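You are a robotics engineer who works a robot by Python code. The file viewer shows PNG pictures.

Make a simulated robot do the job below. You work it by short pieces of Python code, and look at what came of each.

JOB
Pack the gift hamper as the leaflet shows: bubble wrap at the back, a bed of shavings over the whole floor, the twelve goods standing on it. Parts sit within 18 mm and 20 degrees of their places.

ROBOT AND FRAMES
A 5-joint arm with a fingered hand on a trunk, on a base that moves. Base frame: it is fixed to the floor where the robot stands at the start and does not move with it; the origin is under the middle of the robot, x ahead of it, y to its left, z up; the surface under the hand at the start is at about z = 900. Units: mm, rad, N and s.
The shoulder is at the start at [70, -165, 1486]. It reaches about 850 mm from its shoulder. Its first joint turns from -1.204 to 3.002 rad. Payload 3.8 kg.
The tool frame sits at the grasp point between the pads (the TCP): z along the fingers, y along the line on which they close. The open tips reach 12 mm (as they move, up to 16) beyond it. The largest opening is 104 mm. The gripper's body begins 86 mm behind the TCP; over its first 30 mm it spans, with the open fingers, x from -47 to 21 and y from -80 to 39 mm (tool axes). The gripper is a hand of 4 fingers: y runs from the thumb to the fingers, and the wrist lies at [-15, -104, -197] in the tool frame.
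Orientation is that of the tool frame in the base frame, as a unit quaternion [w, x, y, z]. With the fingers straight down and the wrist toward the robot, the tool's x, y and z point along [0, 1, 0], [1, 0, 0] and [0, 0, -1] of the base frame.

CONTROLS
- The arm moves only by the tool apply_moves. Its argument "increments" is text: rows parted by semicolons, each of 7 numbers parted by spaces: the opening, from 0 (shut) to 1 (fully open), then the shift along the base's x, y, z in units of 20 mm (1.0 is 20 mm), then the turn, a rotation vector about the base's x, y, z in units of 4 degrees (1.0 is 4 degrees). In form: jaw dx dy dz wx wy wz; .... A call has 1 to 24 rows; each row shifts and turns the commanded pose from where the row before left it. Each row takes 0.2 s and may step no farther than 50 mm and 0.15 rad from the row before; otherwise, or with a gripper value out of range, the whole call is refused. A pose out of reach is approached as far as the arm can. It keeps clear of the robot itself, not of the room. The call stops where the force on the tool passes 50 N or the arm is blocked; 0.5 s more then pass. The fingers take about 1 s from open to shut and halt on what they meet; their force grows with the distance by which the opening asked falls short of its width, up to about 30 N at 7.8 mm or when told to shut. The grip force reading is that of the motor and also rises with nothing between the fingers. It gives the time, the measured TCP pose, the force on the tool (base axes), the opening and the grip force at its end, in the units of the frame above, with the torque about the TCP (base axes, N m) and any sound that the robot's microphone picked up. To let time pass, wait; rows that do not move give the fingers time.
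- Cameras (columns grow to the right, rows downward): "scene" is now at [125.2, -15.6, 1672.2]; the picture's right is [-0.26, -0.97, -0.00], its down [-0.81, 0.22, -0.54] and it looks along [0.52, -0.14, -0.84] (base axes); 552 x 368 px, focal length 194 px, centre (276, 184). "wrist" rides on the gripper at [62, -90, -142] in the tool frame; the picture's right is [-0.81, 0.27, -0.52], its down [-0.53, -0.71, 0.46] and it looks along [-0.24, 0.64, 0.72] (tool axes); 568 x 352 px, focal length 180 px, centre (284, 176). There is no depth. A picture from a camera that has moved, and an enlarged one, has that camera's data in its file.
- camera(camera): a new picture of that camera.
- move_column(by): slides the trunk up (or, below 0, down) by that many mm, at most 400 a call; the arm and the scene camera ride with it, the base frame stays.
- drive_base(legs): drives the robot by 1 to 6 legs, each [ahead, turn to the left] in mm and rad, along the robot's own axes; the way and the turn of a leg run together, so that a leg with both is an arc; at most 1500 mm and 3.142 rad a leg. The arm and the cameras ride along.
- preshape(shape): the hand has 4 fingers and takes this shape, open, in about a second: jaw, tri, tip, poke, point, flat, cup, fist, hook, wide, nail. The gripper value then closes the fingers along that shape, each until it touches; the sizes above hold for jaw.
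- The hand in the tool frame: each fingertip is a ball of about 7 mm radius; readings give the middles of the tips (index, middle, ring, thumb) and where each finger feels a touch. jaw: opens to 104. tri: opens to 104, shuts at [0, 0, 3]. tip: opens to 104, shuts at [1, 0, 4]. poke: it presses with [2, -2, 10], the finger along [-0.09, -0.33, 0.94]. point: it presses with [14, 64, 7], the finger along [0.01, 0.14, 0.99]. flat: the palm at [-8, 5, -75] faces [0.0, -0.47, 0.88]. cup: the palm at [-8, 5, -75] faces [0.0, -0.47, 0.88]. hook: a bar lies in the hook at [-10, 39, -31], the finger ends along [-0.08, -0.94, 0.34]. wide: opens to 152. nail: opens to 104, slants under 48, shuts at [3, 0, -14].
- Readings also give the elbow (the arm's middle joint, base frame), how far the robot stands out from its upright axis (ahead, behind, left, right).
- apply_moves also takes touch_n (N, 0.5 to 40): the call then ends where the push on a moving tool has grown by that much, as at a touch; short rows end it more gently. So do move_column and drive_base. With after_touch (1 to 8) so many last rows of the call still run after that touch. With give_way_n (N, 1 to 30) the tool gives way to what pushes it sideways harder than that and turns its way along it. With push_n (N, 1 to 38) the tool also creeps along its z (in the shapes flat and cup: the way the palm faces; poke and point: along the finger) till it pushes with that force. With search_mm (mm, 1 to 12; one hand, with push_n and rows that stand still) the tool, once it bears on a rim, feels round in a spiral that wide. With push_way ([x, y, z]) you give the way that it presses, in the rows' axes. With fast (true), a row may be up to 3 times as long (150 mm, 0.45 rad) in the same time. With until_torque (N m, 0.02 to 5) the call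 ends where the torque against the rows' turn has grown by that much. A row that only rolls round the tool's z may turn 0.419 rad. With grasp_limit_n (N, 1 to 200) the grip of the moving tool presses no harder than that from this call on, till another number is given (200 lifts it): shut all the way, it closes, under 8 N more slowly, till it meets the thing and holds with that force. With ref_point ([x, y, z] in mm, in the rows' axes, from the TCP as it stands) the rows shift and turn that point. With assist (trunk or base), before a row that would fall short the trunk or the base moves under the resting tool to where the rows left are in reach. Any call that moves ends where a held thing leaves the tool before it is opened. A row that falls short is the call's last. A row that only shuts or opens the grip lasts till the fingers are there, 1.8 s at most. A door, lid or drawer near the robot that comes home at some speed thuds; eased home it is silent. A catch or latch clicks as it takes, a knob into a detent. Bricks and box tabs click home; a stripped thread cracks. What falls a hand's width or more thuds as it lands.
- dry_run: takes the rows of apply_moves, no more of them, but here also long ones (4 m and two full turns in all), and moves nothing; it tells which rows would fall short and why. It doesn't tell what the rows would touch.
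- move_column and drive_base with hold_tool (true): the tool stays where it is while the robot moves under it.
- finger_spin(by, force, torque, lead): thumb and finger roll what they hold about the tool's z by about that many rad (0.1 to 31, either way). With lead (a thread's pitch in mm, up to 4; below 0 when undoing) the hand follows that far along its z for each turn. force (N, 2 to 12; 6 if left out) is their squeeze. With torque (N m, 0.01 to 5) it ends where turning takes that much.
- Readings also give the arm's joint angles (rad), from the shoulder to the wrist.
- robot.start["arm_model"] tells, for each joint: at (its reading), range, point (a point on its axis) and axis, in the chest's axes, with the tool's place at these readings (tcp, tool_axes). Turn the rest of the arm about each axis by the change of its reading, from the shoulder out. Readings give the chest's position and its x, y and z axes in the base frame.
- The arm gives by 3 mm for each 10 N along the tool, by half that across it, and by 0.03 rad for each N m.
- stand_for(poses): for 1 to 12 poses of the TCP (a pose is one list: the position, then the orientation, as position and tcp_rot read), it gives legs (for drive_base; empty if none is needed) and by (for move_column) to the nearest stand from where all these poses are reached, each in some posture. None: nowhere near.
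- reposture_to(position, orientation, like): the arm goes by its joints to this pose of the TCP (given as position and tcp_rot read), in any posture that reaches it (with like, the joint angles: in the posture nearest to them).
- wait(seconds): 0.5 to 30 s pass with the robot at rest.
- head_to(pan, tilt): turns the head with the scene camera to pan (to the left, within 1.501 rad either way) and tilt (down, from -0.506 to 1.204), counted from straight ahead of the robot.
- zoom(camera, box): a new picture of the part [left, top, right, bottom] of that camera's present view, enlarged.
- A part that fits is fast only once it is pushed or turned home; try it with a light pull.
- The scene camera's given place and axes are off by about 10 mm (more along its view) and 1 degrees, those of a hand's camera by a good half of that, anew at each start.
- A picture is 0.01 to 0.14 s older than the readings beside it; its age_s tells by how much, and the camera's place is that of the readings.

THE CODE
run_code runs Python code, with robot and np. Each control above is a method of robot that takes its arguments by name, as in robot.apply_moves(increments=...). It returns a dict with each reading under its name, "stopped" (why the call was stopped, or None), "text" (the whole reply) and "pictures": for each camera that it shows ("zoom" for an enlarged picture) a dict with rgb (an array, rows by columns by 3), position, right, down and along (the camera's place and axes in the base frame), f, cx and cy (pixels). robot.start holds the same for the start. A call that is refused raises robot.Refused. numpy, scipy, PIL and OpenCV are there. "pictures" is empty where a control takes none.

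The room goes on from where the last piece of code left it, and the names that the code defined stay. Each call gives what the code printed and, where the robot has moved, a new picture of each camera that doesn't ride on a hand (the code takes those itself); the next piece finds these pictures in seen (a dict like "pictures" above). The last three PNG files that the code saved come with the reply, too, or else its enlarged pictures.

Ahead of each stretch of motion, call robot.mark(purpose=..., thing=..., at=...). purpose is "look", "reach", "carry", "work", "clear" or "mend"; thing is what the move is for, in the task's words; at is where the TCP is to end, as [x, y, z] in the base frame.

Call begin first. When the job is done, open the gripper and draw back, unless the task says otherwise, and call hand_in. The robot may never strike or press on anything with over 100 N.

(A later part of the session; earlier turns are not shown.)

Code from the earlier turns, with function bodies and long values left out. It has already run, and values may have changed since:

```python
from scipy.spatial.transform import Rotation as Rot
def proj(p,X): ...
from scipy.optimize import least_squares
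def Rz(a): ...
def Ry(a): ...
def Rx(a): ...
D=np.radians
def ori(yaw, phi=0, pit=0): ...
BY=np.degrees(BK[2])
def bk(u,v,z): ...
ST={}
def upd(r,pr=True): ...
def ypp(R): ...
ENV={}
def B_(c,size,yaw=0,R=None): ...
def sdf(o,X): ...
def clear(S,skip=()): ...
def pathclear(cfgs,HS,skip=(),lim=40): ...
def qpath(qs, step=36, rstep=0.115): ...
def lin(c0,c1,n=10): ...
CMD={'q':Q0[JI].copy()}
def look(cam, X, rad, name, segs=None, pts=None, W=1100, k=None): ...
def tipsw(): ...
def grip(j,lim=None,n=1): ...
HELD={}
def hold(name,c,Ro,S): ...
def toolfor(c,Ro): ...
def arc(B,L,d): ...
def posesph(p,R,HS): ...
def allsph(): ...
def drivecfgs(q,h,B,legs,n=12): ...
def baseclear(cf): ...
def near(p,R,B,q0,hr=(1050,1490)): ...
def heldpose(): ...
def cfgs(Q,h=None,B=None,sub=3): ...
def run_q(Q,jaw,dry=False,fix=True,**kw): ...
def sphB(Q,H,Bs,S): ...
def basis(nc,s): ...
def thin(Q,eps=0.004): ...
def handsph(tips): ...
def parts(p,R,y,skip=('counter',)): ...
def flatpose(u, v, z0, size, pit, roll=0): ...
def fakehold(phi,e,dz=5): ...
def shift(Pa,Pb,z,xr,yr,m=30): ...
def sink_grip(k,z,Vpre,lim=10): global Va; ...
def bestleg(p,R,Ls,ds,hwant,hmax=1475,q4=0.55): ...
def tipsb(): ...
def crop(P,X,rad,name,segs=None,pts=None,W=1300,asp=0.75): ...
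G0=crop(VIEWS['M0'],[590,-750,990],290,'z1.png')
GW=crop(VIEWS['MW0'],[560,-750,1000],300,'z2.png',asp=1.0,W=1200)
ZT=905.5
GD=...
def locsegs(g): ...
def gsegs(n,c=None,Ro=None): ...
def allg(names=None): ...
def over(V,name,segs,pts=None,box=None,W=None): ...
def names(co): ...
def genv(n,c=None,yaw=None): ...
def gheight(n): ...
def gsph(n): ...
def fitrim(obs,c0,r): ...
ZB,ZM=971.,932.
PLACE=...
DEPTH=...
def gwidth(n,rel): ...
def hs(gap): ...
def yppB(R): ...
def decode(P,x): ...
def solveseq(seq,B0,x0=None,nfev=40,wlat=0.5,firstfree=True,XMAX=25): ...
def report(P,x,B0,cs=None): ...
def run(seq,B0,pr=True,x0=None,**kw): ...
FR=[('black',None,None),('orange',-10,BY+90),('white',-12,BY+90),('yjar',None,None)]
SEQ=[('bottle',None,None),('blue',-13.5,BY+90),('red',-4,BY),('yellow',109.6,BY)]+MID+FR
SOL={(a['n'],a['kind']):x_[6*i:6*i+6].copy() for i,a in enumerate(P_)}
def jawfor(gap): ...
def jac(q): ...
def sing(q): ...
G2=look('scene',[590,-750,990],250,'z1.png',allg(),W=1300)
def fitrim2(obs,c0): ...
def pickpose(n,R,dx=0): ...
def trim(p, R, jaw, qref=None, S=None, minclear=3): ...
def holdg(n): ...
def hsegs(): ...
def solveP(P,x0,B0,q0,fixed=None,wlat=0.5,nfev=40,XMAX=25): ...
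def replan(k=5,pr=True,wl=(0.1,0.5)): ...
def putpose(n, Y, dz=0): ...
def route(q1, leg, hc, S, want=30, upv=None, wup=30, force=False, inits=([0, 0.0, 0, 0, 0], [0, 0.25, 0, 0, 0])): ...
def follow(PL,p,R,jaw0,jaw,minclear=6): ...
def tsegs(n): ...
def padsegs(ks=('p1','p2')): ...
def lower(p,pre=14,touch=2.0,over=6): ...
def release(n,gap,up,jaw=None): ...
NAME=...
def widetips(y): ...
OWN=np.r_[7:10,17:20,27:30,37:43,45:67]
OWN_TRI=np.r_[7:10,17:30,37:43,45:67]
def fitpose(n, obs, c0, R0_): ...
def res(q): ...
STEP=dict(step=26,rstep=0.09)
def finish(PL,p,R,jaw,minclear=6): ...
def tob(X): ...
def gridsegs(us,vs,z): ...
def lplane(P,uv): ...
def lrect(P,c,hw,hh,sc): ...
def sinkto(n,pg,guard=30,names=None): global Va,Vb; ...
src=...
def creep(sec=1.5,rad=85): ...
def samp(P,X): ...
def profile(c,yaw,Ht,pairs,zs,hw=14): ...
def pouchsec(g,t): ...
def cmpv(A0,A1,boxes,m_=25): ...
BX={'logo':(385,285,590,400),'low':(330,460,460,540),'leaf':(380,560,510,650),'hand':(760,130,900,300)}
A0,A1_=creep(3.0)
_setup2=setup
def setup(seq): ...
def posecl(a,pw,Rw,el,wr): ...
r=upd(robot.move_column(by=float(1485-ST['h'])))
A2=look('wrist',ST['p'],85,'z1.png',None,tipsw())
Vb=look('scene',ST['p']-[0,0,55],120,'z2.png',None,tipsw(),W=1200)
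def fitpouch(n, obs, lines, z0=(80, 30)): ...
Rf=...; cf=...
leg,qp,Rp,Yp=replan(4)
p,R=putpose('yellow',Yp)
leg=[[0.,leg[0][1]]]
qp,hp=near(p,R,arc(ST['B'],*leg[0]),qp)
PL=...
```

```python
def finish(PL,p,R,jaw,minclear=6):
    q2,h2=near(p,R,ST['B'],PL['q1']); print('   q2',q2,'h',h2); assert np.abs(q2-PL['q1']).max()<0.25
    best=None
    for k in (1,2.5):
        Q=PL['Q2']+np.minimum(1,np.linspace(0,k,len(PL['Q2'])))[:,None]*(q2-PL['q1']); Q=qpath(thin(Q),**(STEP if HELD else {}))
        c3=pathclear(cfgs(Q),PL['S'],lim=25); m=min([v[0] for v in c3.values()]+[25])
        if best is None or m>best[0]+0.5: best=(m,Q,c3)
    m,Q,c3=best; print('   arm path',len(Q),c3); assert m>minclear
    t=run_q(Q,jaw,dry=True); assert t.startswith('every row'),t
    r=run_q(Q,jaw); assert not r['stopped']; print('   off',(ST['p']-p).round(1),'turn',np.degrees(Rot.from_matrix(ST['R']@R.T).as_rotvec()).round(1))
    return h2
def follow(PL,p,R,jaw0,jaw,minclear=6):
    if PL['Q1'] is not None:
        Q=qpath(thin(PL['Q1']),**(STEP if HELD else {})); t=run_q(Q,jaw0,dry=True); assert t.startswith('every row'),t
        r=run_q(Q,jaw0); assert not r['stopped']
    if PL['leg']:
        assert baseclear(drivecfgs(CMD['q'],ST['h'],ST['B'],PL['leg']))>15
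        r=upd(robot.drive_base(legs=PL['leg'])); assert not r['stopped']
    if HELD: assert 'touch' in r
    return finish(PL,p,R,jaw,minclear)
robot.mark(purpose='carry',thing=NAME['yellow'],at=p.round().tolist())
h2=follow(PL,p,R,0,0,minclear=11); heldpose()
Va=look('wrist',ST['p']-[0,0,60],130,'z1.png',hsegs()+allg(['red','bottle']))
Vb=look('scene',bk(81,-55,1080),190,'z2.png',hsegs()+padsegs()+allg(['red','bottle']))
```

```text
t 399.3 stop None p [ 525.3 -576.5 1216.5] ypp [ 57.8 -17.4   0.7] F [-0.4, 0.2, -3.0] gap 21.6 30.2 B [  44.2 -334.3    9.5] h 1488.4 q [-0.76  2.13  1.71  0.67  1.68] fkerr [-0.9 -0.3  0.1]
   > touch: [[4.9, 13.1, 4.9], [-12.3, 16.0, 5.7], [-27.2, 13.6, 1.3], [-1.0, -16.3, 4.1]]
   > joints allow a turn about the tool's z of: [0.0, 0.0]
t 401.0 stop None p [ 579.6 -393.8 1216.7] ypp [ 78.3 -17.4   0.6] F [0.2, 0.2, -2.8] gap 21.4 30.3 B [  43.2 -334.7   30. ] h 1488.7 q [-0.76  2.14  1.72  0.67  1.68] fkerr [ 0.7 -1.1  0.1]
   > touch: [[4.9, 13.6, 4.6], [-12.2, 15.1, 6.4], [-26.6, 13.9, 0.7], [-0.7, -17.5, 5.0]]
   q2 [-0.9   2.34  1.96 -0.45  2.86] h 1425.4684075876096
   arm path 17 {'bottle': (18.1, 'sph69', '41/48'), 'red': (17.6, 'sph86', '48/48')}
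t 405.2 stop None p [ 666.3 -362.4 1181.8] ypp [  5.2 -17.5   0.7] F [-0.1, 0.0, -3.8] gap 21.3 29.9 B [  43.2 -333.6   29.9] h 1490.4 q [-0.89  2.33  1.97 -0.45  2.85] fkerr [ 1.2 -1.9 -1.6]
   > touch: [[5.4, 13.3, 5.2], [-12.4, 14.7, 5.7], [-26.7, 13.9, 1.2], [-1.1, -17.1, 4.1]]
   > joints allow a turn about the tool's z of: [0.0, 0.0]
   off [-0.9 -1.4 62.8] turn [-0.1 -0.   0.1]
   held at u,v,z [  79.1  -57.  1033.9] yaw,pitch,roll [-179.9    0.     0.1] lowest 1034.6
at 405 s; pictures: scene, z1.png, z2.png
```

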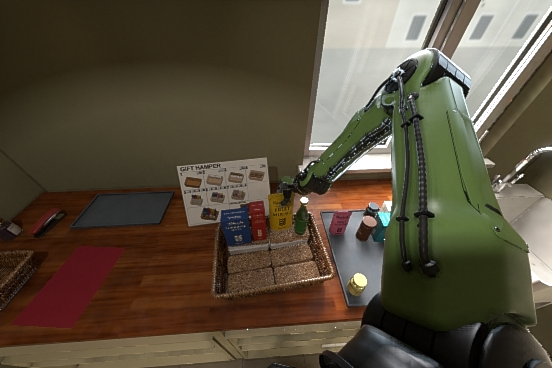

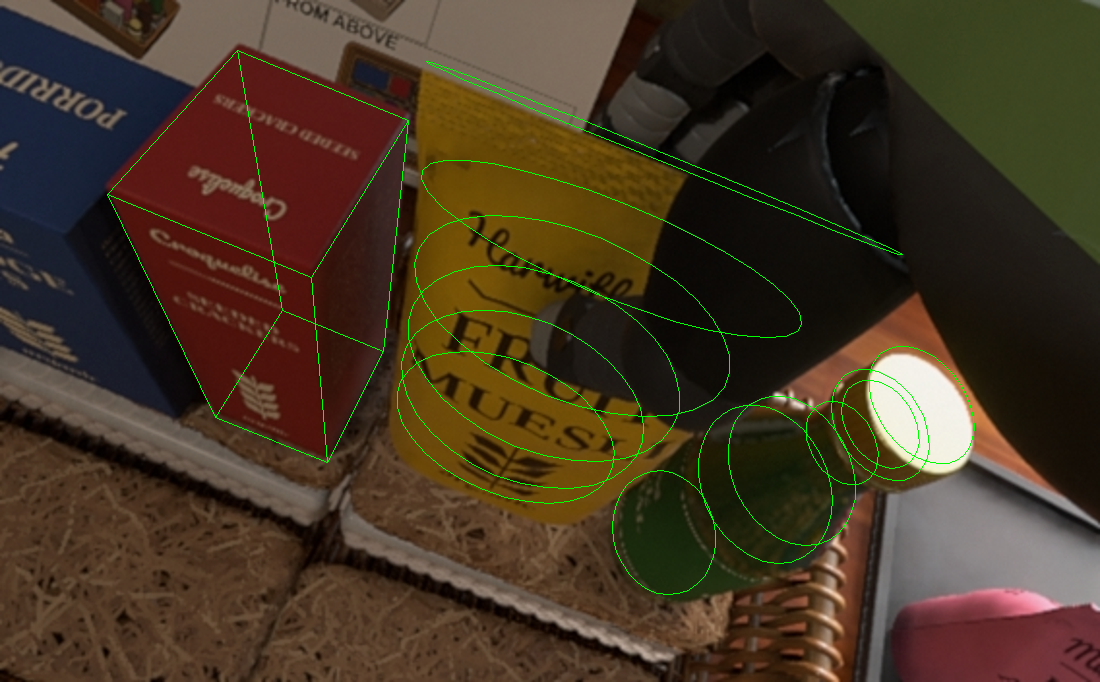

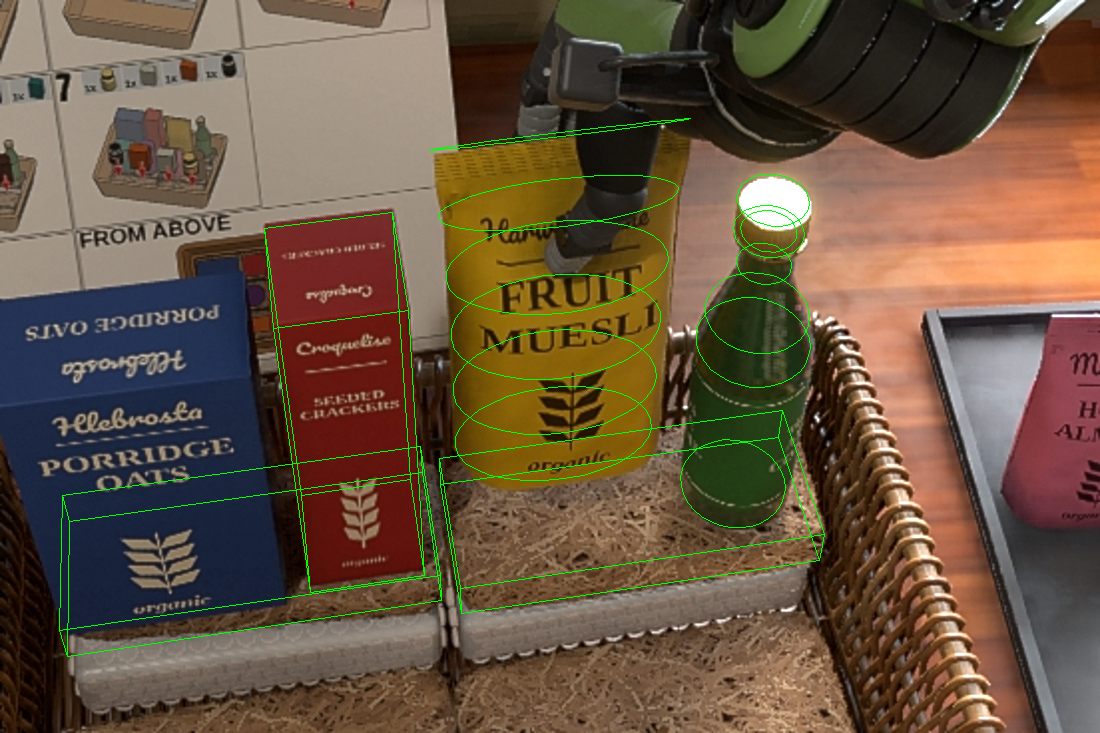

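```python
r=lower(p,pre=16,touch=3.0,over=5)
l_=heldpose(); assert r['stopped'] and abs(l_[2]-ZB)<5
r=release('yellow',0,1485-ST['h'],jaw=0.5)
Va=look('wrist',ST['p']-[0,0,60],130,'z1.png',allg(['yellow','red','bottle']))
Vb=look('scene',bk(81,-30,1060),200,'z2.png',allg(['yellow','red','bottle','blue']))
```

```text
t 406.4 stop None p [ 665.1 -362.5 1136.4] ypp [  5.2 -17.3   0.7] F [-0.2, -1.2, -3.5] gap 21.4 29.7 B [  42.6 -334.1   29.9] h 1444.4 q [-0.9   2.33  1.97 -0.45  2.85] fkerr [-0.  -1.1 -0.3]
   > touch: [[4.7, 13.1, 5.4], [-11.9, 13.7, 5.4], [-26.9, 13.8, 2.3], [-0.8, -16.8, 3.5]]
t 408.2 stop the force on the tool changed by as much as was asked; the commanded pose is now the measured one p [ 666.1 -360.1 1118.8] ypp [  5.4 -17.5   0.8] F [-0.9, -1.2, -0.2] gap 21.4 29.8 B [  44.8 -334.7   29.9] h 1428.0 q [-0.89  2.33  1.97 -0.45  2.85] fkerr [ 0.   1.9 -1.8]
   > touch: [[4.8, 13.4, 5.1], [-12.4, 14.5, 4.1], [-26.9, 13.7, 1.0], [-0.5, -17.4, 3.8]]
   > stopped: the force on the tool changed by as much as was asked; the commanded pose is now the measured one
   held at u,v,z [ 79.2 -54.8 970.9] yaw,pitch,roll [-179.6    0.1    0.1] lowest 971.6
   held at u,v,z [ 79.2 -54.8 970.9] yaw,pitch,roll [-179.6    0.1    0.1] lowest 971.6
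t 410.1 stop None p [ 665.9 -359.9 1119. ] ypp [  5.3 -17.3   0.7] F [0.6, 0.5, 0.0] gap 52.4 0.1 B [  43.3 -334.3   29.9] h 1427.3 q [-0.9   2.33  1.97 -0.45  2.85] fkerr [-0.   1.3 -1.4]
   > mean force: [-0.19, -0.17, -0.34]
   > joints allow a turn about the tool's z of: [0.0, 0.0]
   tips [[5.2, 32.8, 3.6], [-11.0, 33.4, 4.1], [-26.2, 32.1, 0.6], [0.5, -33.7, 2.8]]
at 410 s; pictures: scene, z1.png, z2.png
```

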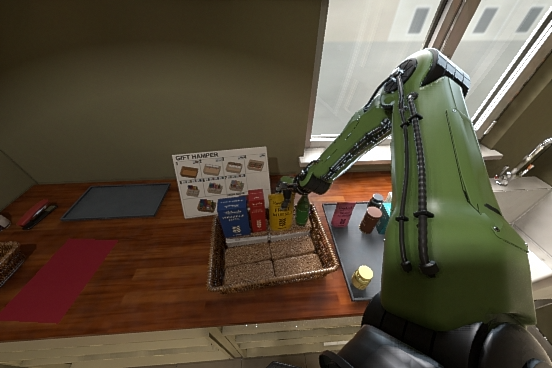

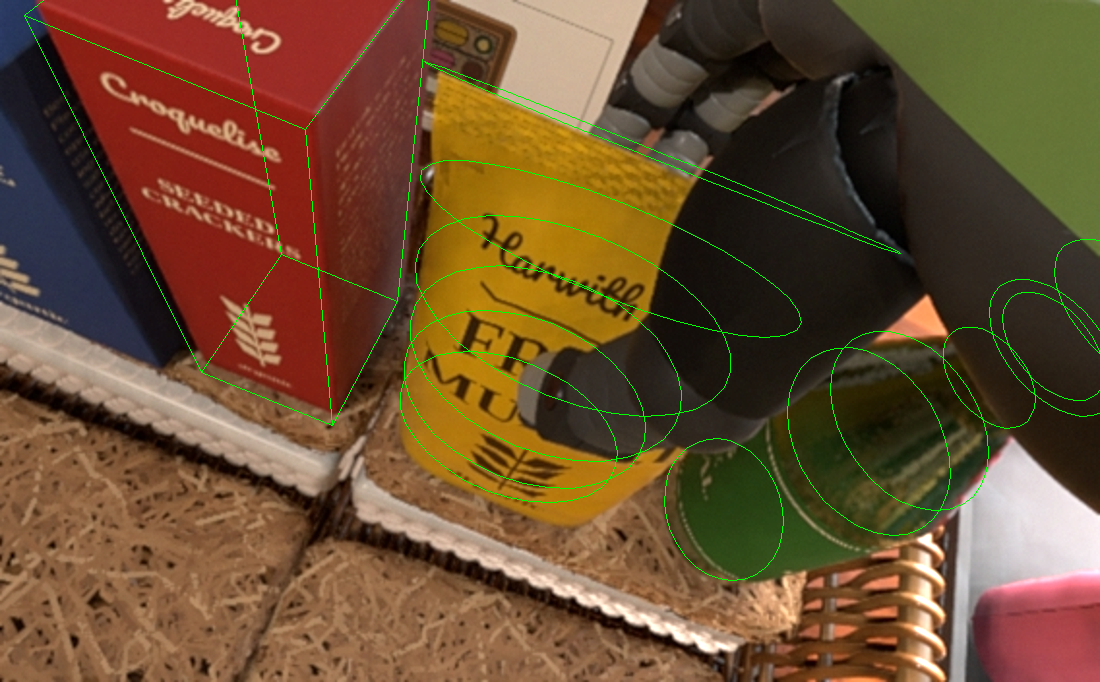

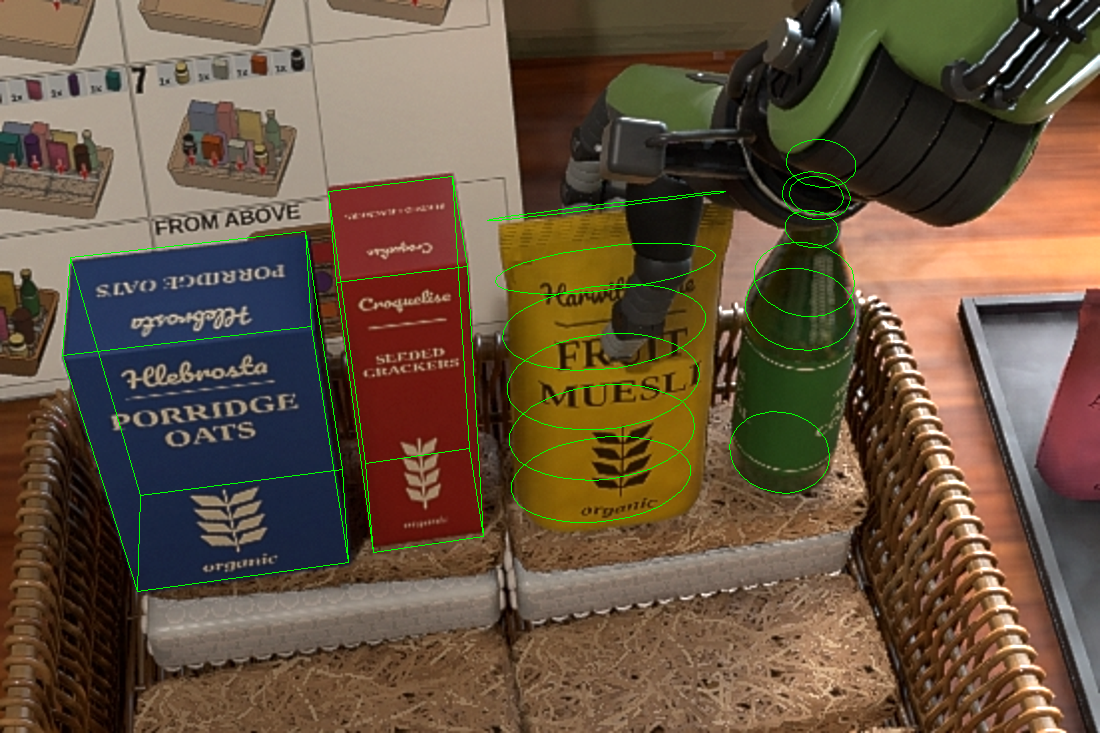

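```python
GD['yellow']['c']=list(bk(78,-57.5,0)[:2]); ENV['yellow']=genv('yellow')
profile([697,-641.1],-4.3,146,[(G0,GW),(GW,G2),(G0,G2)],[120,110,100,90,82,75,65,50,35],hw=12)
def genv(n,c=None,yaw=None,_old=genv):
    g=GD[n]
    if g['k']!='pouch': return _old(n,c,yaw)
    c=np.r_[g['c'],g.get('z',ZT)] if c is None else np.array(c,float); yaw=g['yaw'] if yaw is None else yaw
    o=[]; ts=[0,0.57,0.64,0.72,0.8,0.88,0.94,1]
    for t0,t1 in zip(ts[:-1],ts[1:]):
        a=max(pouchsec(g,t0+0.3*(t1-t0))[0],1.5); b=pouchsec(g,t1)[1]
        o.append(B_(c+[0,0,(t0+t1)/2*g['s'][2]],[2*a,2*b,(t1-t0)*g['s'][2]],yaw))
    return o
for n_ in ('yellow','pink'): ENV[n_]=genv(n_)
for ph in (-20,0):
  for pi in (0,8,14):
    o=[]
    for dep in (35,50,66):
        hw=min(dep*0.35+1,23.5); R_=ori(BY,ph,pi); p_=bk(-8,-50,ZM+146-dep)-3.7*R_[:,2]; S=posesph(p_,R_,handsph(widetips(hw+7+3)))
        cl=clear(S,('pink',)); own=min((sdf(o_,S[OWN,:3])-S[OWN,3]).min() for o_ in genv('pink',bk(-8,-50,ZM),BY))
        o.append((dep,cl['yellow'],cl['bottle'][0],round(float(own),1)))
    print(ph,pi,o)
```

```text
depth 26 [(0.91, 6.0, 0.3), (0.64, 11.5, 0.3), (0.51, 3.0, 0)]
depth 36 [(0.91, 9.5, 0.3), (0.78, 15.0, 0), (0.39, 8.0, 0.3)]
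depth 46 [(0.95, 15.5, 0.3), (0.71, 20.0, 0.3), (0.71, 7.5, 0)]
depth 56 [(0.95, 18.5, 0.3), (0.86, 25.5, 0), (0.75, 0.0, 0)]
depth 64 [(0.89, 21.0, 0.3), (0.77, 25.0, 0.3), (0.72, 20.0, 0.15)]
depth 71 [(0.78, 23.0, 0.3), (0.48, 31.0, 0.3), (0.71, 21.5, 0.3)]
depth 81 [(0.89, 22.5, 0), (0.84, 26.5, 0.3), (0.61, 21.0, 0.15)]
depth 96 [(0.96, 23.0, 0), (0.8, 27.5, 0.3), (0.56, 20.5, 0.15)]
depth 111 [(0.97, 23.0, 0), (0.72, 28.0, 0.3), (0.47, 21.5, 0)]
-20 0 [(35, (-0.4, 16), 37.2, 22.6), (50, (-3.3, 16), 35.2, 13.7), (66, (-5.7, 16), 33.6, 4.4)]
-20 8 [(35, (5.7, 16), 39.6, 18.5), (50, (2.9, 16), 37.5, 12.6), (66, (0.7, 16), 35.9, -0.8)]
-20 14 [(35, (11.4, 16), 42.2, 14.4), (50, (8.1, 16), 40.1, 8.3), (66, (6.1, 16), 38.5, -1.0)]
0 0 [(35, (-0.2, 16), 46.6, 25.4), (50, (-3.3, 16), 45.0, 15.7), (66, (-5.8, 16), 43.9, 9.1)]
0 8 [(35, (7.8, 16), 50.5, 23.0), (50, (2.8, 16), 48.4, 17.5), (66, (0.6, 16), 47.3, 8.5)]
0 14 [(35, (13.0, 15), 53.7, 20.7), (50, (8.0, 16), 51.5, 13.1), (66, (6.0, 16), 50.4, 3.3)]
at 410 s; pictures: none, as the robot has not moved
```

```python
DEPTH['pink']=56; TILT={'pink':7.}; GD['pink']['c']=[697.,-641.1]
PLACE['pink']=(-6,-50,ZM)
_setup3=setup
def setup(seq):
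    P=_setup3(seq)
    for a in P:
        a['dpit']=0.
        if a['kind']=='put' and a['n'] in TILT:
            n=a['n']; t=TILT[n]; a['dpit']=D(t); u,v,z=PLACE[n]; hh=gheight(n)-DEPTH[n]; Ro=Rz(D(BY))@Ry(-D(t))
            a['c']=bk(u-21,v,z)+Ro@[21,0,hh]; a['own']=[B_([0,0,0],[1,1,1])]; a['S']=handsph(widetips(DEPTH[n]*0.33+8+3.5))
    return P
src=src.replace("np.degrees([ph[i]-ref[0],pi[i]-ref[1]])*3,np.degrees(pi[i])/4","np.degrees([ph[i]-ref[0],pi[i]-ref[1]-a['dpit']])*3,np.degrees(pi[i]-a['dpit'])/3"); exec(src)
print(Ry(-D(7))@[0,0,1])
DONE=SEQ[:4]; S_={s[0]:s for s in SEQ}; SOL0={k:v.copy() for k,v in SOL.items()}
for order in (['pink','brown','teal','purple'],['pink','teal','purple','brown'],['brown','teal','purple','pink']):
    SEQ=DONE+[S_[k] for k in order]+FR; SOL.update({k:v.copy() for k,v in SOL0.items()}); print(order); replan(9,wl=(0.02,0.1,0.5))
```

```text
[-0.12  0.    0.99]
['pink', 'brown', 'teal', 'purple']
pink   pick ypp   -4  -15    0 B   -17  -363   21 h 1276 L  -67 lat    0 q [-0.93  2.17  1.32  0.16  2.67] brown 55 55 own 13 1.4
pink   put  ypp    5  -15    7 B   -82  -406   48 h 1396 L  -78 lat    0 q [-1.    2.01  1.92 -0.74  2.77] yellow 16 10 own 1241 2.5
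brown  pick ypp   -1   -7    1 B   -51  -380   30 h 1361 L   41 lat    0 q [-1.    1.81  1.08  0.25  2.32] teal 26 14 own 7 1.3
brown  put  ypp   40   -7    1 B   -33  -368   38 h 1416 L   22 lat    0 q [-0.88  1.83  1.7  -0.01  1.87] yellow 16 6 own 7 2.6
teal   pick ypp   -8    3    4 B    42  -331   14 h 1363 L   83 lat    0 q [-1.03  1.95  1.26  0.01  2.24] black 0 31 own 6 2.2
teal   put  ypp   95    3    4 B   -41  -397   63 h 1375 L -106 lat    0 q [-0.81  1.9   1.61  0.29  1.46] red 60 20 own 6 2.7
purple pick ypp   29    1    2 B   -92  -441   19 h 1358 L  -68 lat    0 q [-0.88  1.83  1.14  0.52  1.67] orange 43 15 own 9 1.0
purple put  ypp   60    1    2 B   -74  -429   49 h 1331 L   21 lat   -0 q [-0.81  2.29  1.72 -0.01  2.12] teal 1 6 own 9 3.4
black  pick ypp   20   14    1 B    42  -343   24 h 1229 L  145 lat   -0 q [-1.    1.96  0.72  0.59  1.87] white 44 31 own 23 1.9
['pink', 'teal', 'purple', 'brown']
pink   pick ypp   -4  -13   -0 B    -2  -356   21 h 1305 L  -50 lat    0 q [-0.96  2.14  1.37  0.08  2.62] brown 55 58 own 13 1.2
pink   put  ypp    5  -13    7 B   -40  -379   44 h 1393 L  -45 lat    0 q [-1.    2.05  2.07 -0.86  2.72] yellow 16 10 own 1240 2.6
teal   pick ypp   -8    3    4 B    42  -334   14 h 1363 L   94 lat    0 q [-1.03  1.96  1.27 -0.    2.24] black 0 31 own 6 2.9
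teal   put  ypp   95    3    4 B   -45  -400   61 h 1348 L -109 lat    0 q [-0.78  1.98  1.61  0.32  1.51] red 60 20 own 6 2.7
purple pick ypp   30    3    2 B  -107  -454   21 h 1361 L  -83 lat    0 q [-0.87  1.81  1.14  0.49  1.67] orange 43 15 own 9 1.1
purple put  ypp   59    3    2 B  -127  -471   60 h 1376 L  -26 lat    0 q [-0.92  2.09  1.48  0.03  2.08] teal 1 6 own 9 2.6
brown  pick ypp   20    9    3 B  -114  -457   38 h 1349 L   19 lat    0 q [-1.    1.83  1.06  0.19  1.99] black 10 82 own 11 1.2
brown  put  ypp   51    9    3 B   -95  -440   42 h 1374 L   26 lat    0 q [-0.86  2.    1.7  -0.15  1.79] yellow 16 5 own 11 4.4
black  pick ypp   21   15    1 B    33  -355   25 h 1230 L  154 lat   -0 q [-1.    1.95  0.72  0.59  1.87] white 44 31 own 23 1.9
['brown', 'teal', 'purple', 'pink']
brown  pick ypp    5   -2    0 B    32  -339   18 h 1361 L  -12 lat    0 q [-0.96  1.92  1.32  0.16  2.12] teal 26 20 own 7 1.0
brown  put  ypp   68   -2    0 B    14  -347   32 h 1394 L  -20 lat    0 q [-0.87  1.95  1.72  0.28  1.47] yellow 16 9 own 7 0.8
teal   pick ypp   -8    3    4 B    42  -335   14 h 1362 L   30 lat    0 q [-1.03  1.97  1.28 -0.01  2.25] black 0 31 own 6 2.3
teal   put  ypp   95    3    4 B   -42  -394   56 h 1294 L -103 lat    0 q [-0.7   2.12  1.65  0.37  1.6 ] red 60 20 own 6 2.6
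purple pick ypp   25    4    2 B   -96  -435   18 h 1361 L  -67 lat    0 q [-0.88  1.84  1.19  0.4   1.7 ] orange 43 14 own 9 1.0
purple put  ypp   57    4    2 B  -104  -441   58 h 1399 L  -11 lat   -0 q [-0.93  2.07  1.61 -0.11  2.03] teal 2 7 own 9 2.6
pink   pick ypp   -4  -15   -0 B   -69  -399   42 h 1361 L   55 lat   -0 q [-1.    1.74  1.07  0.2   2.55] basket 30 104 own 13 1.0
pink   put  ypp    5  -15    7 B   -62  -392   51 h 1416 L   10 lat   -0 q [-0.91  1.72  1.97 -0.79  2.5 ] yellow 16 10 own 1241 2.2
black  pick ypp   25   26    1 B    23  -324   26 h 1233 L  109 lat   -0 q [-1.    1.92  0.74  0.44  1.67] white 44 28 own 25 2.9
at 410 s; pictures: none, as the robot has not moved
```

```python
SEQ=DONE+[S_[k] for k in ['pink','brown','teal','purple']]+FR; DEPTH['purple']=16; PLACE['brown']=(-6,-140,ZM)
SOL.update({k:v.copy() for k,v in SOL0.items()})
leg,qg,Rg,Yg=replan(7,wl=(0.02,0.1,0.5))
pg=pickpose('pink',Rg)+2*np.array([-np.sin(Yg),np.cos(Yg),0]); qg,hg=near(pg,Rg,arc(ST['B'],*leg[0]),qg); print(leg,pg,qg,hg)
print('up',pathclear(lin((CMD['q'],ST['h'],ST['B']),(CMD['q'],1485,ST['B'])),allsph(),lim=30))
PL=route(qg,leg,1485,handsph(widetips(36)),want=28); print([tob(x).round().tolist() for x in PL['p'][::3]])
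```

```text
pink   pick ypp   -4  -15    0 B   -22  -363   19 h 1249 L  -72 lat    0 q [-0.91  2.25  1.3   0.21  2.73] brown 55 55 own 13 1.4
pink   put  ypp    5  -15    7 B   -90  -408   49 h 1398 L  -81 lat    0 q [-1.    2.    1.89 -0.71  2.76] yellow 16 10 own 1241 2.5
brown  pick ypp   14    8    3 B   -60  -383   30 h 1361 L   39 lat    0 q [-1.    1.85  1.14  0.14  2.  ] teal 30 29 own 10 1.6
brown  put  ypp   50    8    3 B   -51  -377   39 h 1416 L   11 lat    0 q [-0.86  1.82  1.76 -0.17  1.59] yellow 16 6 own 10 3.1
teal   pick ypp   -8    3    4 B    42  -329   14 h 1364 L  105 lat    0 q [-1.03  1.94  1.25  0.01  2.23] black 0 31 own 6 2.5
teal   put  ypp   95    3    4 B   -27  -380   58 h 1354 L  -86 lat    0 q [-0.78  1.98  1.69  0.27  1.48] red 60 20 own 6 2.6
purple pick ypp   30   -1    0 B   -51  -399   16 h 1361 L  -31 lat    0 q [-0.9   1.81  1.06  0.68  1.63] orange 43 20 own 11 0.8
[[-71.6387145314835, -0.19861571336431993]] [ 697.08 -640.07  999.07] [-0.91  2.26  1.31  0.21  2.73] 1249.7067714919244
up {'bottle': (19.7, 'sph55', '0/10'), 'yellow': (5.2, 'sph20', '0/10')}
   drive as it stands {'bottle': (-7.8, 'sph20', '7/20'), 'red': (49.9, 'sph0', '0/20'), 'yellow': (4.6, 'sph10', '6/20')}
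   plan cost 794 viol 0.0 qc [-0.87  2.28  1.64 -0.1   2.79] of 53 {'yellow': (13.7, 8)} tilt None zmax 1235.0
   plan cost 798 viol 0.0 qc [-0.87  2.27  1.64 -0.06  2.77] of 53 {'yellow': (15.5, 8)} tilt None zmax 1235.0
[[78.0, -54.0, 1178.0], [86.0, -58.0, 1179.0], [97.0, -64.0, 1182.0], [107.0, -69.0, 1185.0], [116.0, -75.0, 1188.0], [125.0, -80.0, 1192.0], [137.0, -88.0, 1198.0], [157.0, -102.0, 1210.0], [134.0, -143.0, 1210.0], [95.0, -203.0, 1210.0], [52.0, -260.0, 1210.0], [60.0, -275.0, 1214.0], [68.0, -288.0, 1218.0], [72.0, -297.0, 1221.0], [76.0, -306.0, 1224.0], [80.0, -315.0, 1227.0], [84.0, -324.0, 1231.0], [88.0, -333.0, 1234.0]]
at 410 s; pictures: none, as the robot has not moved
```

```python
PL=route(qg,leg,1485,handsph(widetips(36)),want=38,inits=([0,0.25,0,0,0],)); assert PL['viol']<4
r=upd(robot.move_column(by=float(1485-ST['h']))); assert not r['stopped'] and ST['h']>1480
robot.mark(purpose='reach',thing=NAME['pink'],at=pg.round().tolist())
print(pathclear(cfgs(PL['Q1']),allsph(),lim=30)); assert pathclear(cfgs(PL['Q1']),allsph(),lim=60)['yellow'][0]>9
h2=follow(PL,pg,Rg,0.54,0.6)
print(pathclear(lin((CMD['q'],ST['h'],ST['B']),(CMD['q'],h2,ST['B'])),handsph(ST['fingertips']),lim=60))
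Va=look('wrist',[697,-641,1050],110,'z1.png',allg(['pink']),tipsw())
Vb=look('scene',[640,-450,1050],330,'z2.png',allg(['pink','yellow','bottle','red','blue']),tipsw(),W=1400)
```

```text
drive as it stands {'bottle': (-7.8, 'sph20', '7/20'), 'red': (49.9, 'sph0', '0/20'), 'yellow': (4.6, 'sph10', '6/20')}
   plan cost 1138 viol 0.0 qc [-0.91  2.47  1.64 -0.08  2.75] of 53 {'bottle': (34.0, 26), 'yellow': (11.6, 9)} tilt None zmax 1235.0
t 411.4 stop None p [ 666.8 -361.6 1178. ] ypp [  5.5 -17.6   0.8] F [-0.6, -0.7, 0.2] gap 52.4 0.0 B [  43.3 -334.9   29.9] h 1484.0 q [-0.89  2.33  1.97 -0.45  2.85] fkerr [ 0.8  0.2 -0.9]
{'yellow': (9.4, 'sph30', '24/63')}
t 412.6 stop None p [ 740.5 -352.7 1214.6] ypp [17.2 -9.5  0.7] F [0.7, -0.7, -0.3] gap 55.9 0.2 B [  43.5 -335.8   29.9] h 1484.7 q [-0.91  2.48  1.64 -0.08  2.75] fkerr [-0.7  1.1 -2.1]
   > joints allow a turn about the tool's z of: [0.0, 0.0]
t 414.3 stop None p [ 657.8 -517.7 1215.1] ypp [ 5.8 -9.4  0.6] F [-0.4, -0.1, 0.6] gap 55.9 0.0 B [ -23.1 -364.5   18.7] h 1482.9 q [-0.9   2.47  1.64 -0.08  2.75] fkerr [1.  1.  0.1]
   q2 [-0.92  2.26  1.31  0.21  2.73] h 1249.1693390016371
   arm path 6 {}
t 415.8 stop None p [ 696.2 -642.1 1235.2] ypp [ -4.2 -15.5   0.2] F [-0.1, 0.5, -0.1] gap 61.4 0.1 B [ -22.8 -365.    18.7] h 1483.5 q [-0.91  2.25  1.31  0.21  2.73] fkerr [-0.7 -0.8 -0.6]
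   > joints allow a turn about the tool's z of: [0.0, 0.0]
   off [ -0.9  -2.  236.1] turn [ 0.4 -0.2  0. ]
{'pink': (7.6, 'sph20', '10/10'), 'brown': (56.2, 'sph55', '10/10')}
at 416 s; pictures: scene, z1.png, z2.png
```

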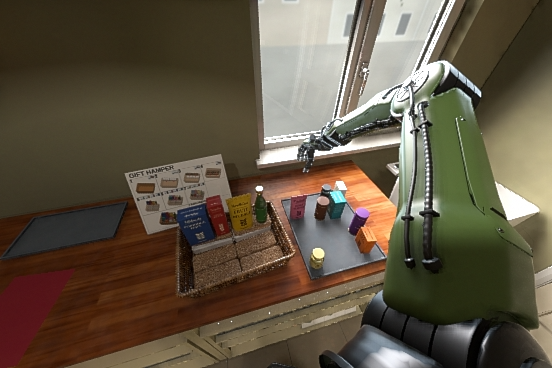

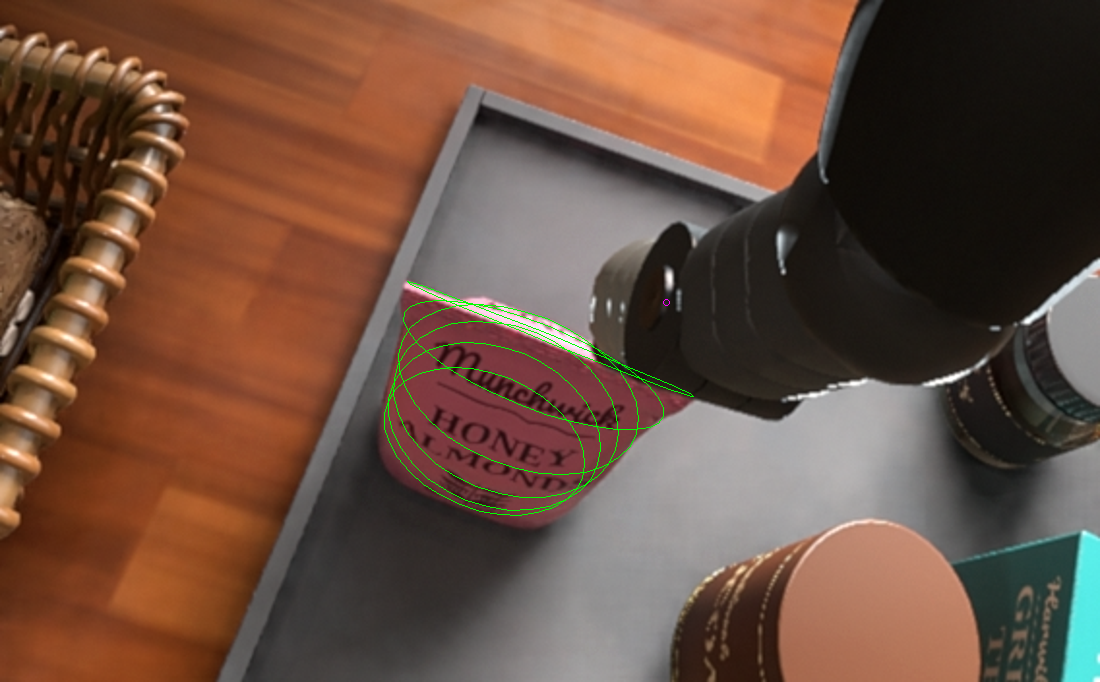

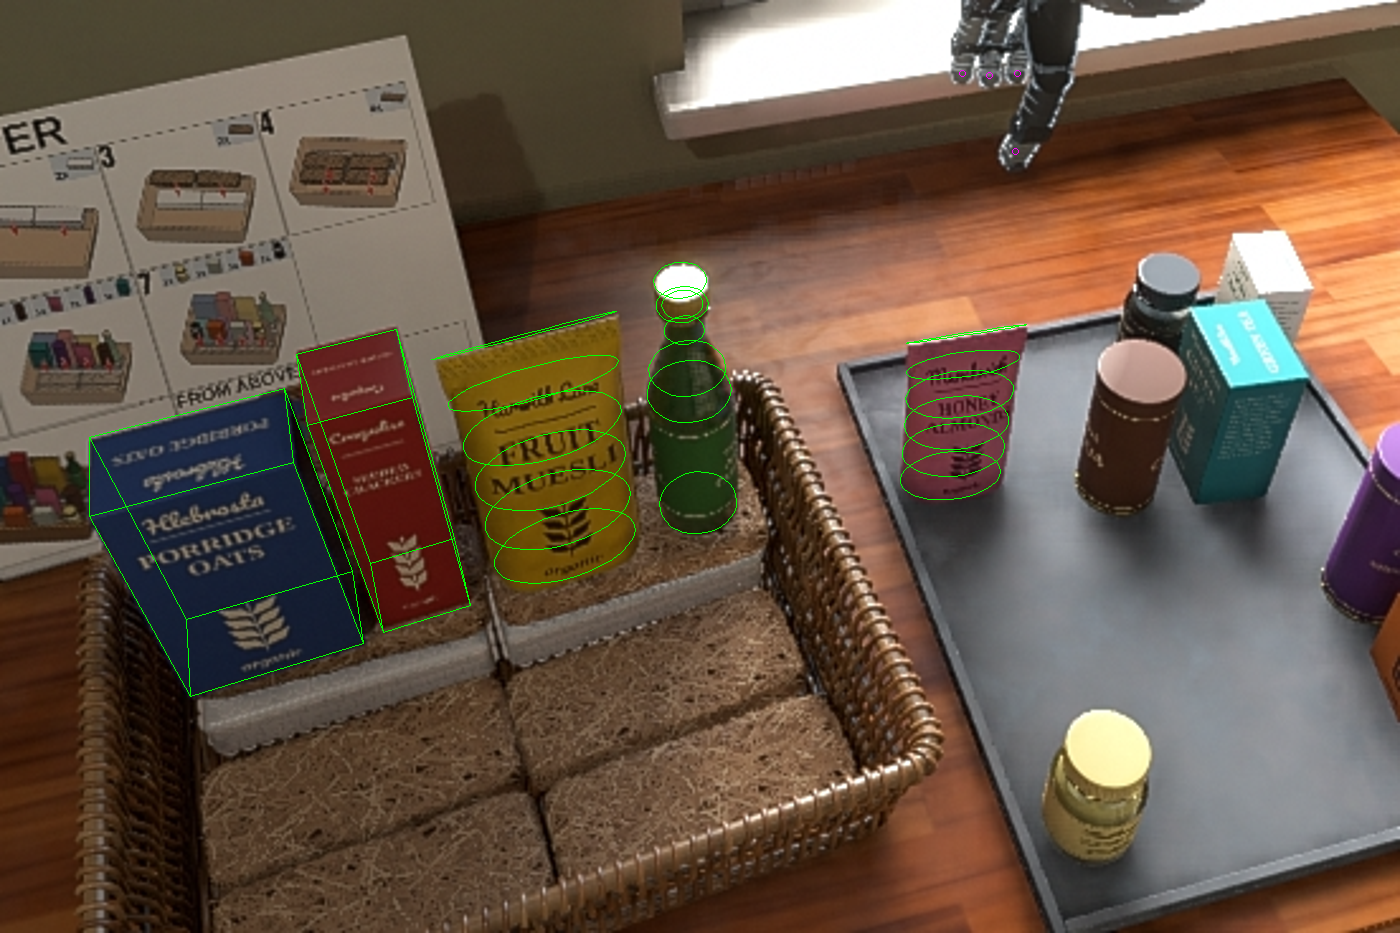

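```python
import inspect
names=[k for k,v in globals().items() if callable(v) and getattr(v,'__module__',None) in (None,'__main__',__name__) and not k.startswith('_')]
print(pg, ST['p'])
robot.mark(purpose='reach',thing=NAME['pink'],at=pg.round().tolist())
r=sinkto('pink',pg,guard=60)
```

```text
[ 697.08 -640.07  999.07] [ 696.2 -642.1 1235.2]
t 418.4 stop None p [ 697.8 -640.  1060.6] ypp [ -4.2 -15.4   0.2] F [0.3, 0.3, 0.6] gap 61.4 0.1 B [ -24.1 -365.1   18.7] h 1309.5 q [-0.91  2.25  1.31  0.21  2.73] fkerr [1.9 1.5 0.3]
t 422.9 stop None p [ 696.7 -641.1  996.9] ypp [ -4.2 -15.4   0.2] F [-0.5, 0.0, -0.1] gap 61.4 0.0 B [ -23.2 -364.7   18.7] h 1248.3 q [-0.91  2.25  1.31  0.21  2.73] fkerr [ 0.2  0.7 -1.7]
   off [-0.4 -1.  -2.2]
at 423 s; pictures: scene, z1.png, z2.png
```

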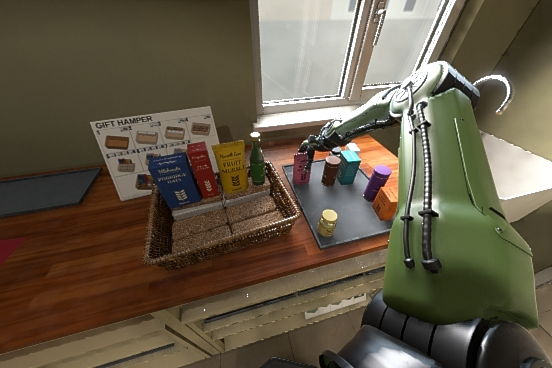

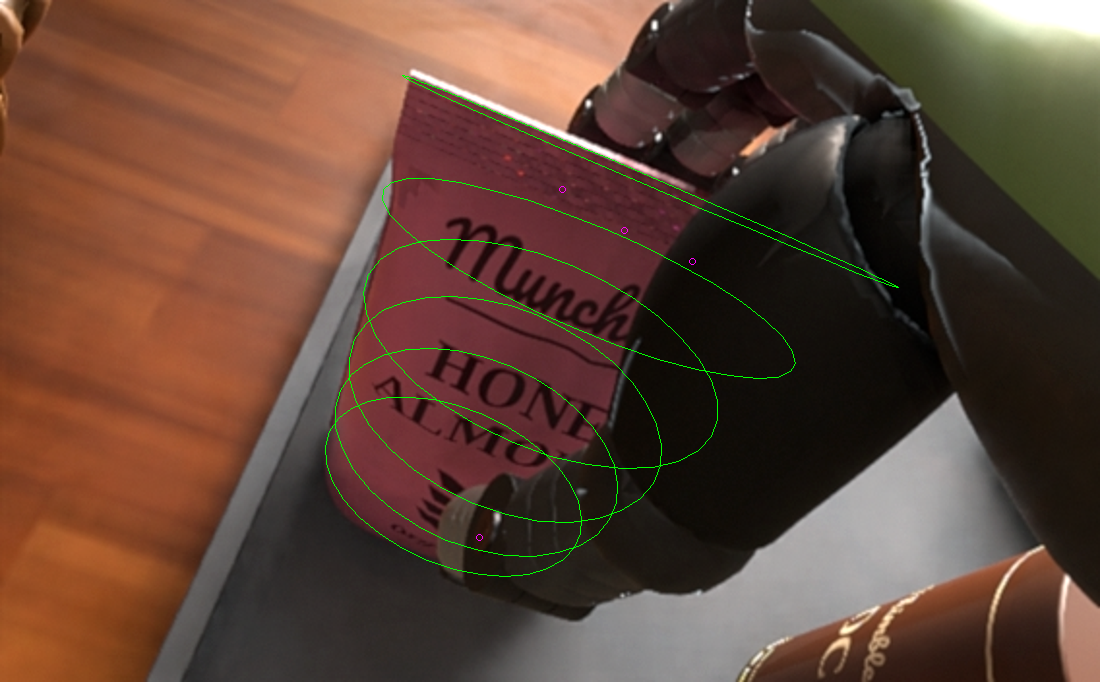

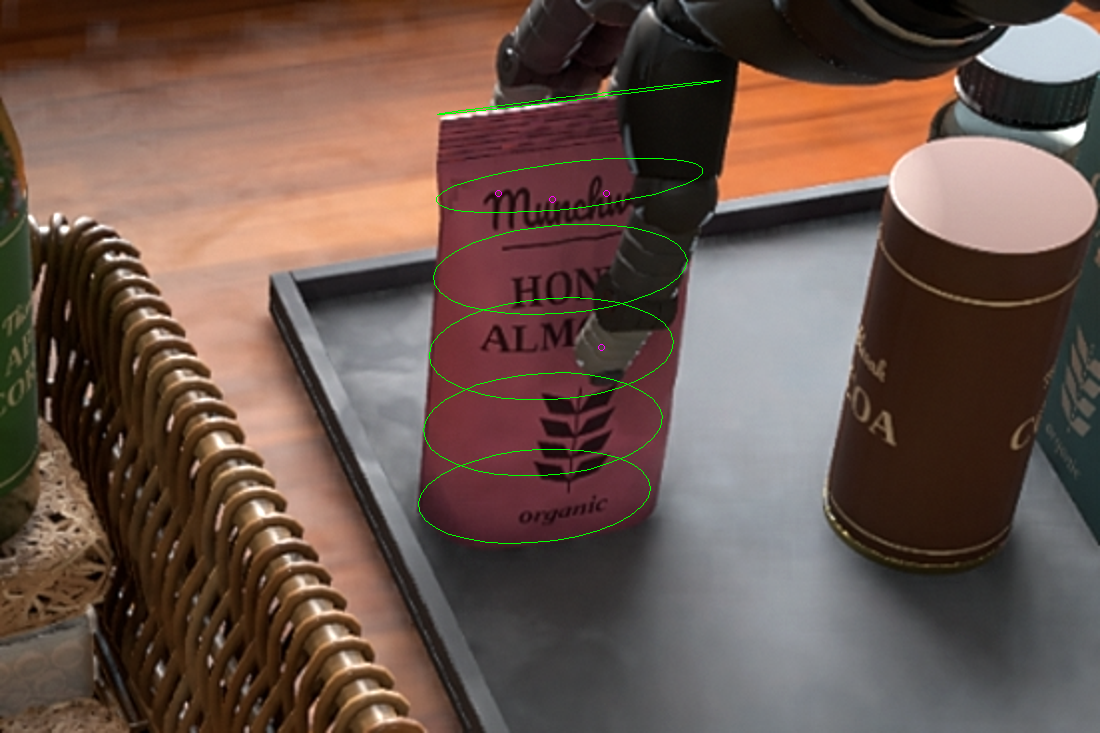

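```python
r=grip(0,200,8); holdg('pink')
Va=look('wrist',ST['p'],85,'z1.png',hsegs(),tipsw()); Vb=look('scene',ST['p']-[0,0,40],130,'z2.png',hsegs(),tipsw())
leg,qp,Rp,Yp=replan(5); print(leg,qp,ypp(Rp))
```

```text
t 425.9 stop None p [ 696.6 -641.1  997.3] ypp [ -4.2 -15.4   0.2] F [0.0, 0.7, 1.1] gap 25.9 30.1 B [ -23.3 -364.5   18.7] h 1248.3 q [-0.91  2.25  1.31  0.21  2.73] fkerr [ 0.5  0.2 -1.1]
   > mean force: [0.05, 0.12, 0.38]
   > touch: [[5.0, 18.5, 5.5], [-11.0, 18.5, 5.0], [-25.3, 16.7, 1.2], [0.8, -21.5, 4.3]]
   > joints allow a turn about the tool's z of: [0.0, 0.0]
   tips [[5.1, 21.7, 4.0], [-12.2, 22.4, 3.9], [-27.7, 20.2, 0.1], [1.9, -25.0, 3.1]]
pink   put  ypp    5  -15    7 B   -93  -411   49 h 1399 L  -84 lat    0 q [-1.    1.98  1.88 -0.71  2.76] yellow 16 11 own 1241 2.5
brown  pick ypp   14    9    3 B   -60  -384   30 h 1361 L   43 lat    0 q [-1.    1.85  1.15  0.12  1.99] teal 30 28 own 10 1.6
brown  put  ypp   49    9    3 B   -48  -375   39 h 1416 L   15 lat    0 q [-0.86  1.82  1.79 -0.21  1.58] yellow 16 6 own 10 3.0
teal   pick ypp   -8    3    4 B    42  -330   14 h 1363 L  101 lat    0 q [-1.03  1.95  1.25  0.01  2.23] black 0 31 own 6 2.5
teal   put  ypp   95    3    4 B   -15  -370   56 h 1348 L  -70 lat    0 q [-0.76  2.01  1.75  0.24  1.49] red 60 20 own 6 2.5
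[[-84.90632040472586, 0.5358389017825888]] [-1.    1.98  1.88 -0.71  2.76] [  4.5 -15.4   7.2]
at 426 s; pictures: scene, z1.png, z2.png
```

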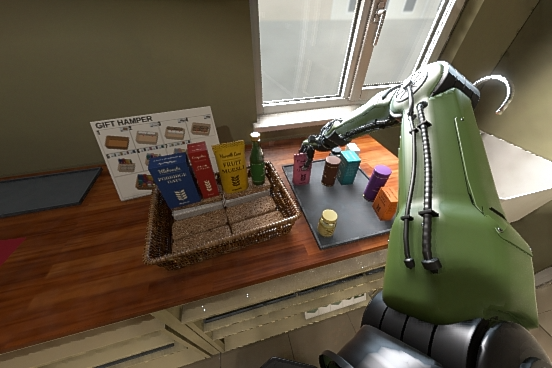

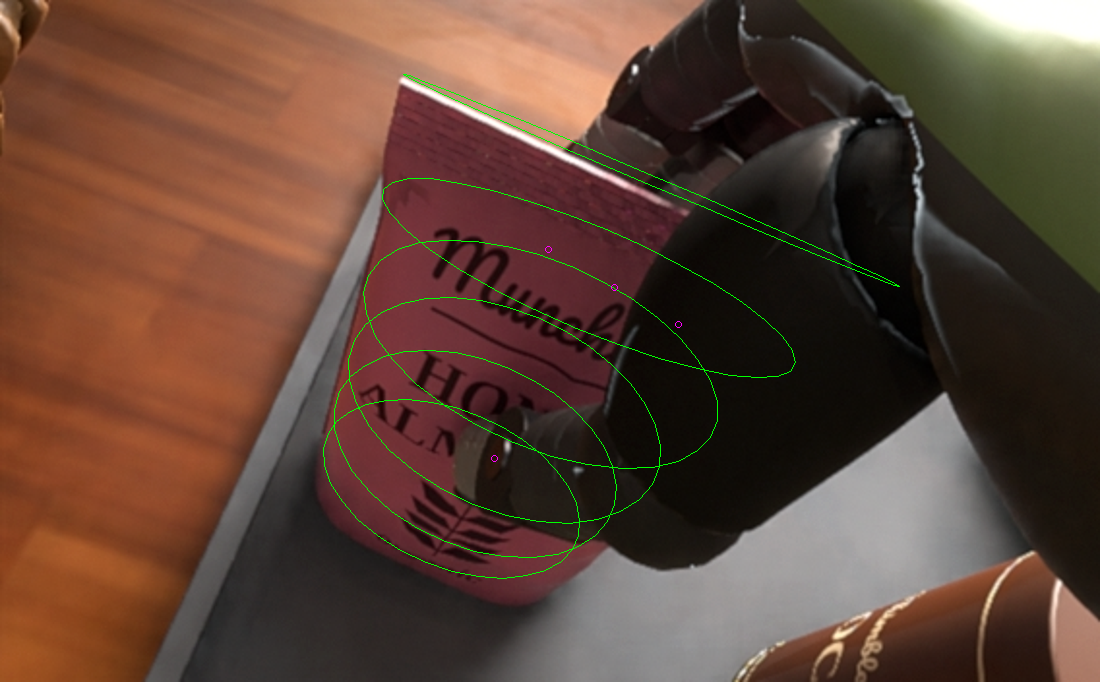

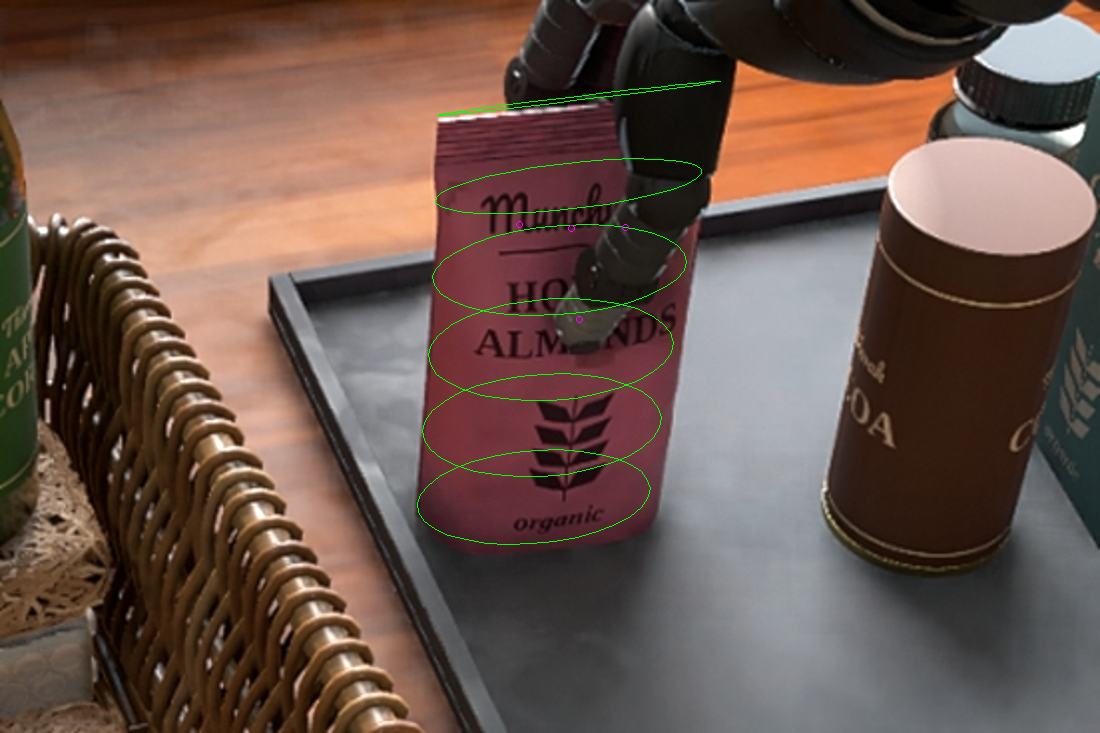

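```python
def putpose(n,Y,dz=0):
    # tool pose that stands the held thing on its place (a pouch leaning a little to the front, on its front edge)
    u,v,z=PLACE[n]; yrel=yppB(HELD['R'].T[None])[0][0]; yo=np.degrees(Y-yrel)
    if GD[n]['k']!='lathe': yo=BY+180*np.round((yo-BY)/180)
    if n in TILT:
        T=Rz(D(BY))@Ry(-D(TILT[n]))@Rz(-D(BY)); return toolfor(bk(u-21,v,z+dz)+T@Rz(D(BY))@[21,0,0],T@Rz(D(yo)))
    return toolfor(bk(u,v,z+dz),Rz(D(yo)))
p,R=putpose('pink',Yp); print(p,ypp(R))
robot.mark(purpose='carry',thing=NAME['pink'],at=p.round().tolist())
r=upd(robot.move_column(by=10.0)); assert not r['stopped']; print(r['fingertips'])
Va=look('wrist',ST['p'],85,'z1.png',hsegs(),tipsw()); Vb=look('scene',ST['p']-[0,0,40],130,'z2.png',hsegs(),tipsw())
```

```text
[ 568.92 -364.87 1025.63] [  6.5 -15.3   7.4]
t 426.8 stop None p [ 697.5 -641.5 1006.4] ypp [ -4.1 -15.5   0.1] F [-0.2, -0.3, -2.4] gap 25.7 30.0 B [ -22.1 -364.2   18.7] h 1253.8 q [-0.91  2.25  1.31  0.22  2.73] fkerr [-0.2 -0.8  0.1]
   > touch: [[5.3, 17.8, 5.2], [-11.6, 17.2, 4.7], [-25.5, 15.8, 0.8], [-0.1, -21.2, 3.8]]
[[5.1, 21.7, 4.0], [-12.2, 22.4, 3.9], [-27.7, 20.2, 0.1], [1.9, -25.0, 3.1]]
at 427 s; pictures: scene, z1.png, z2.png
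```

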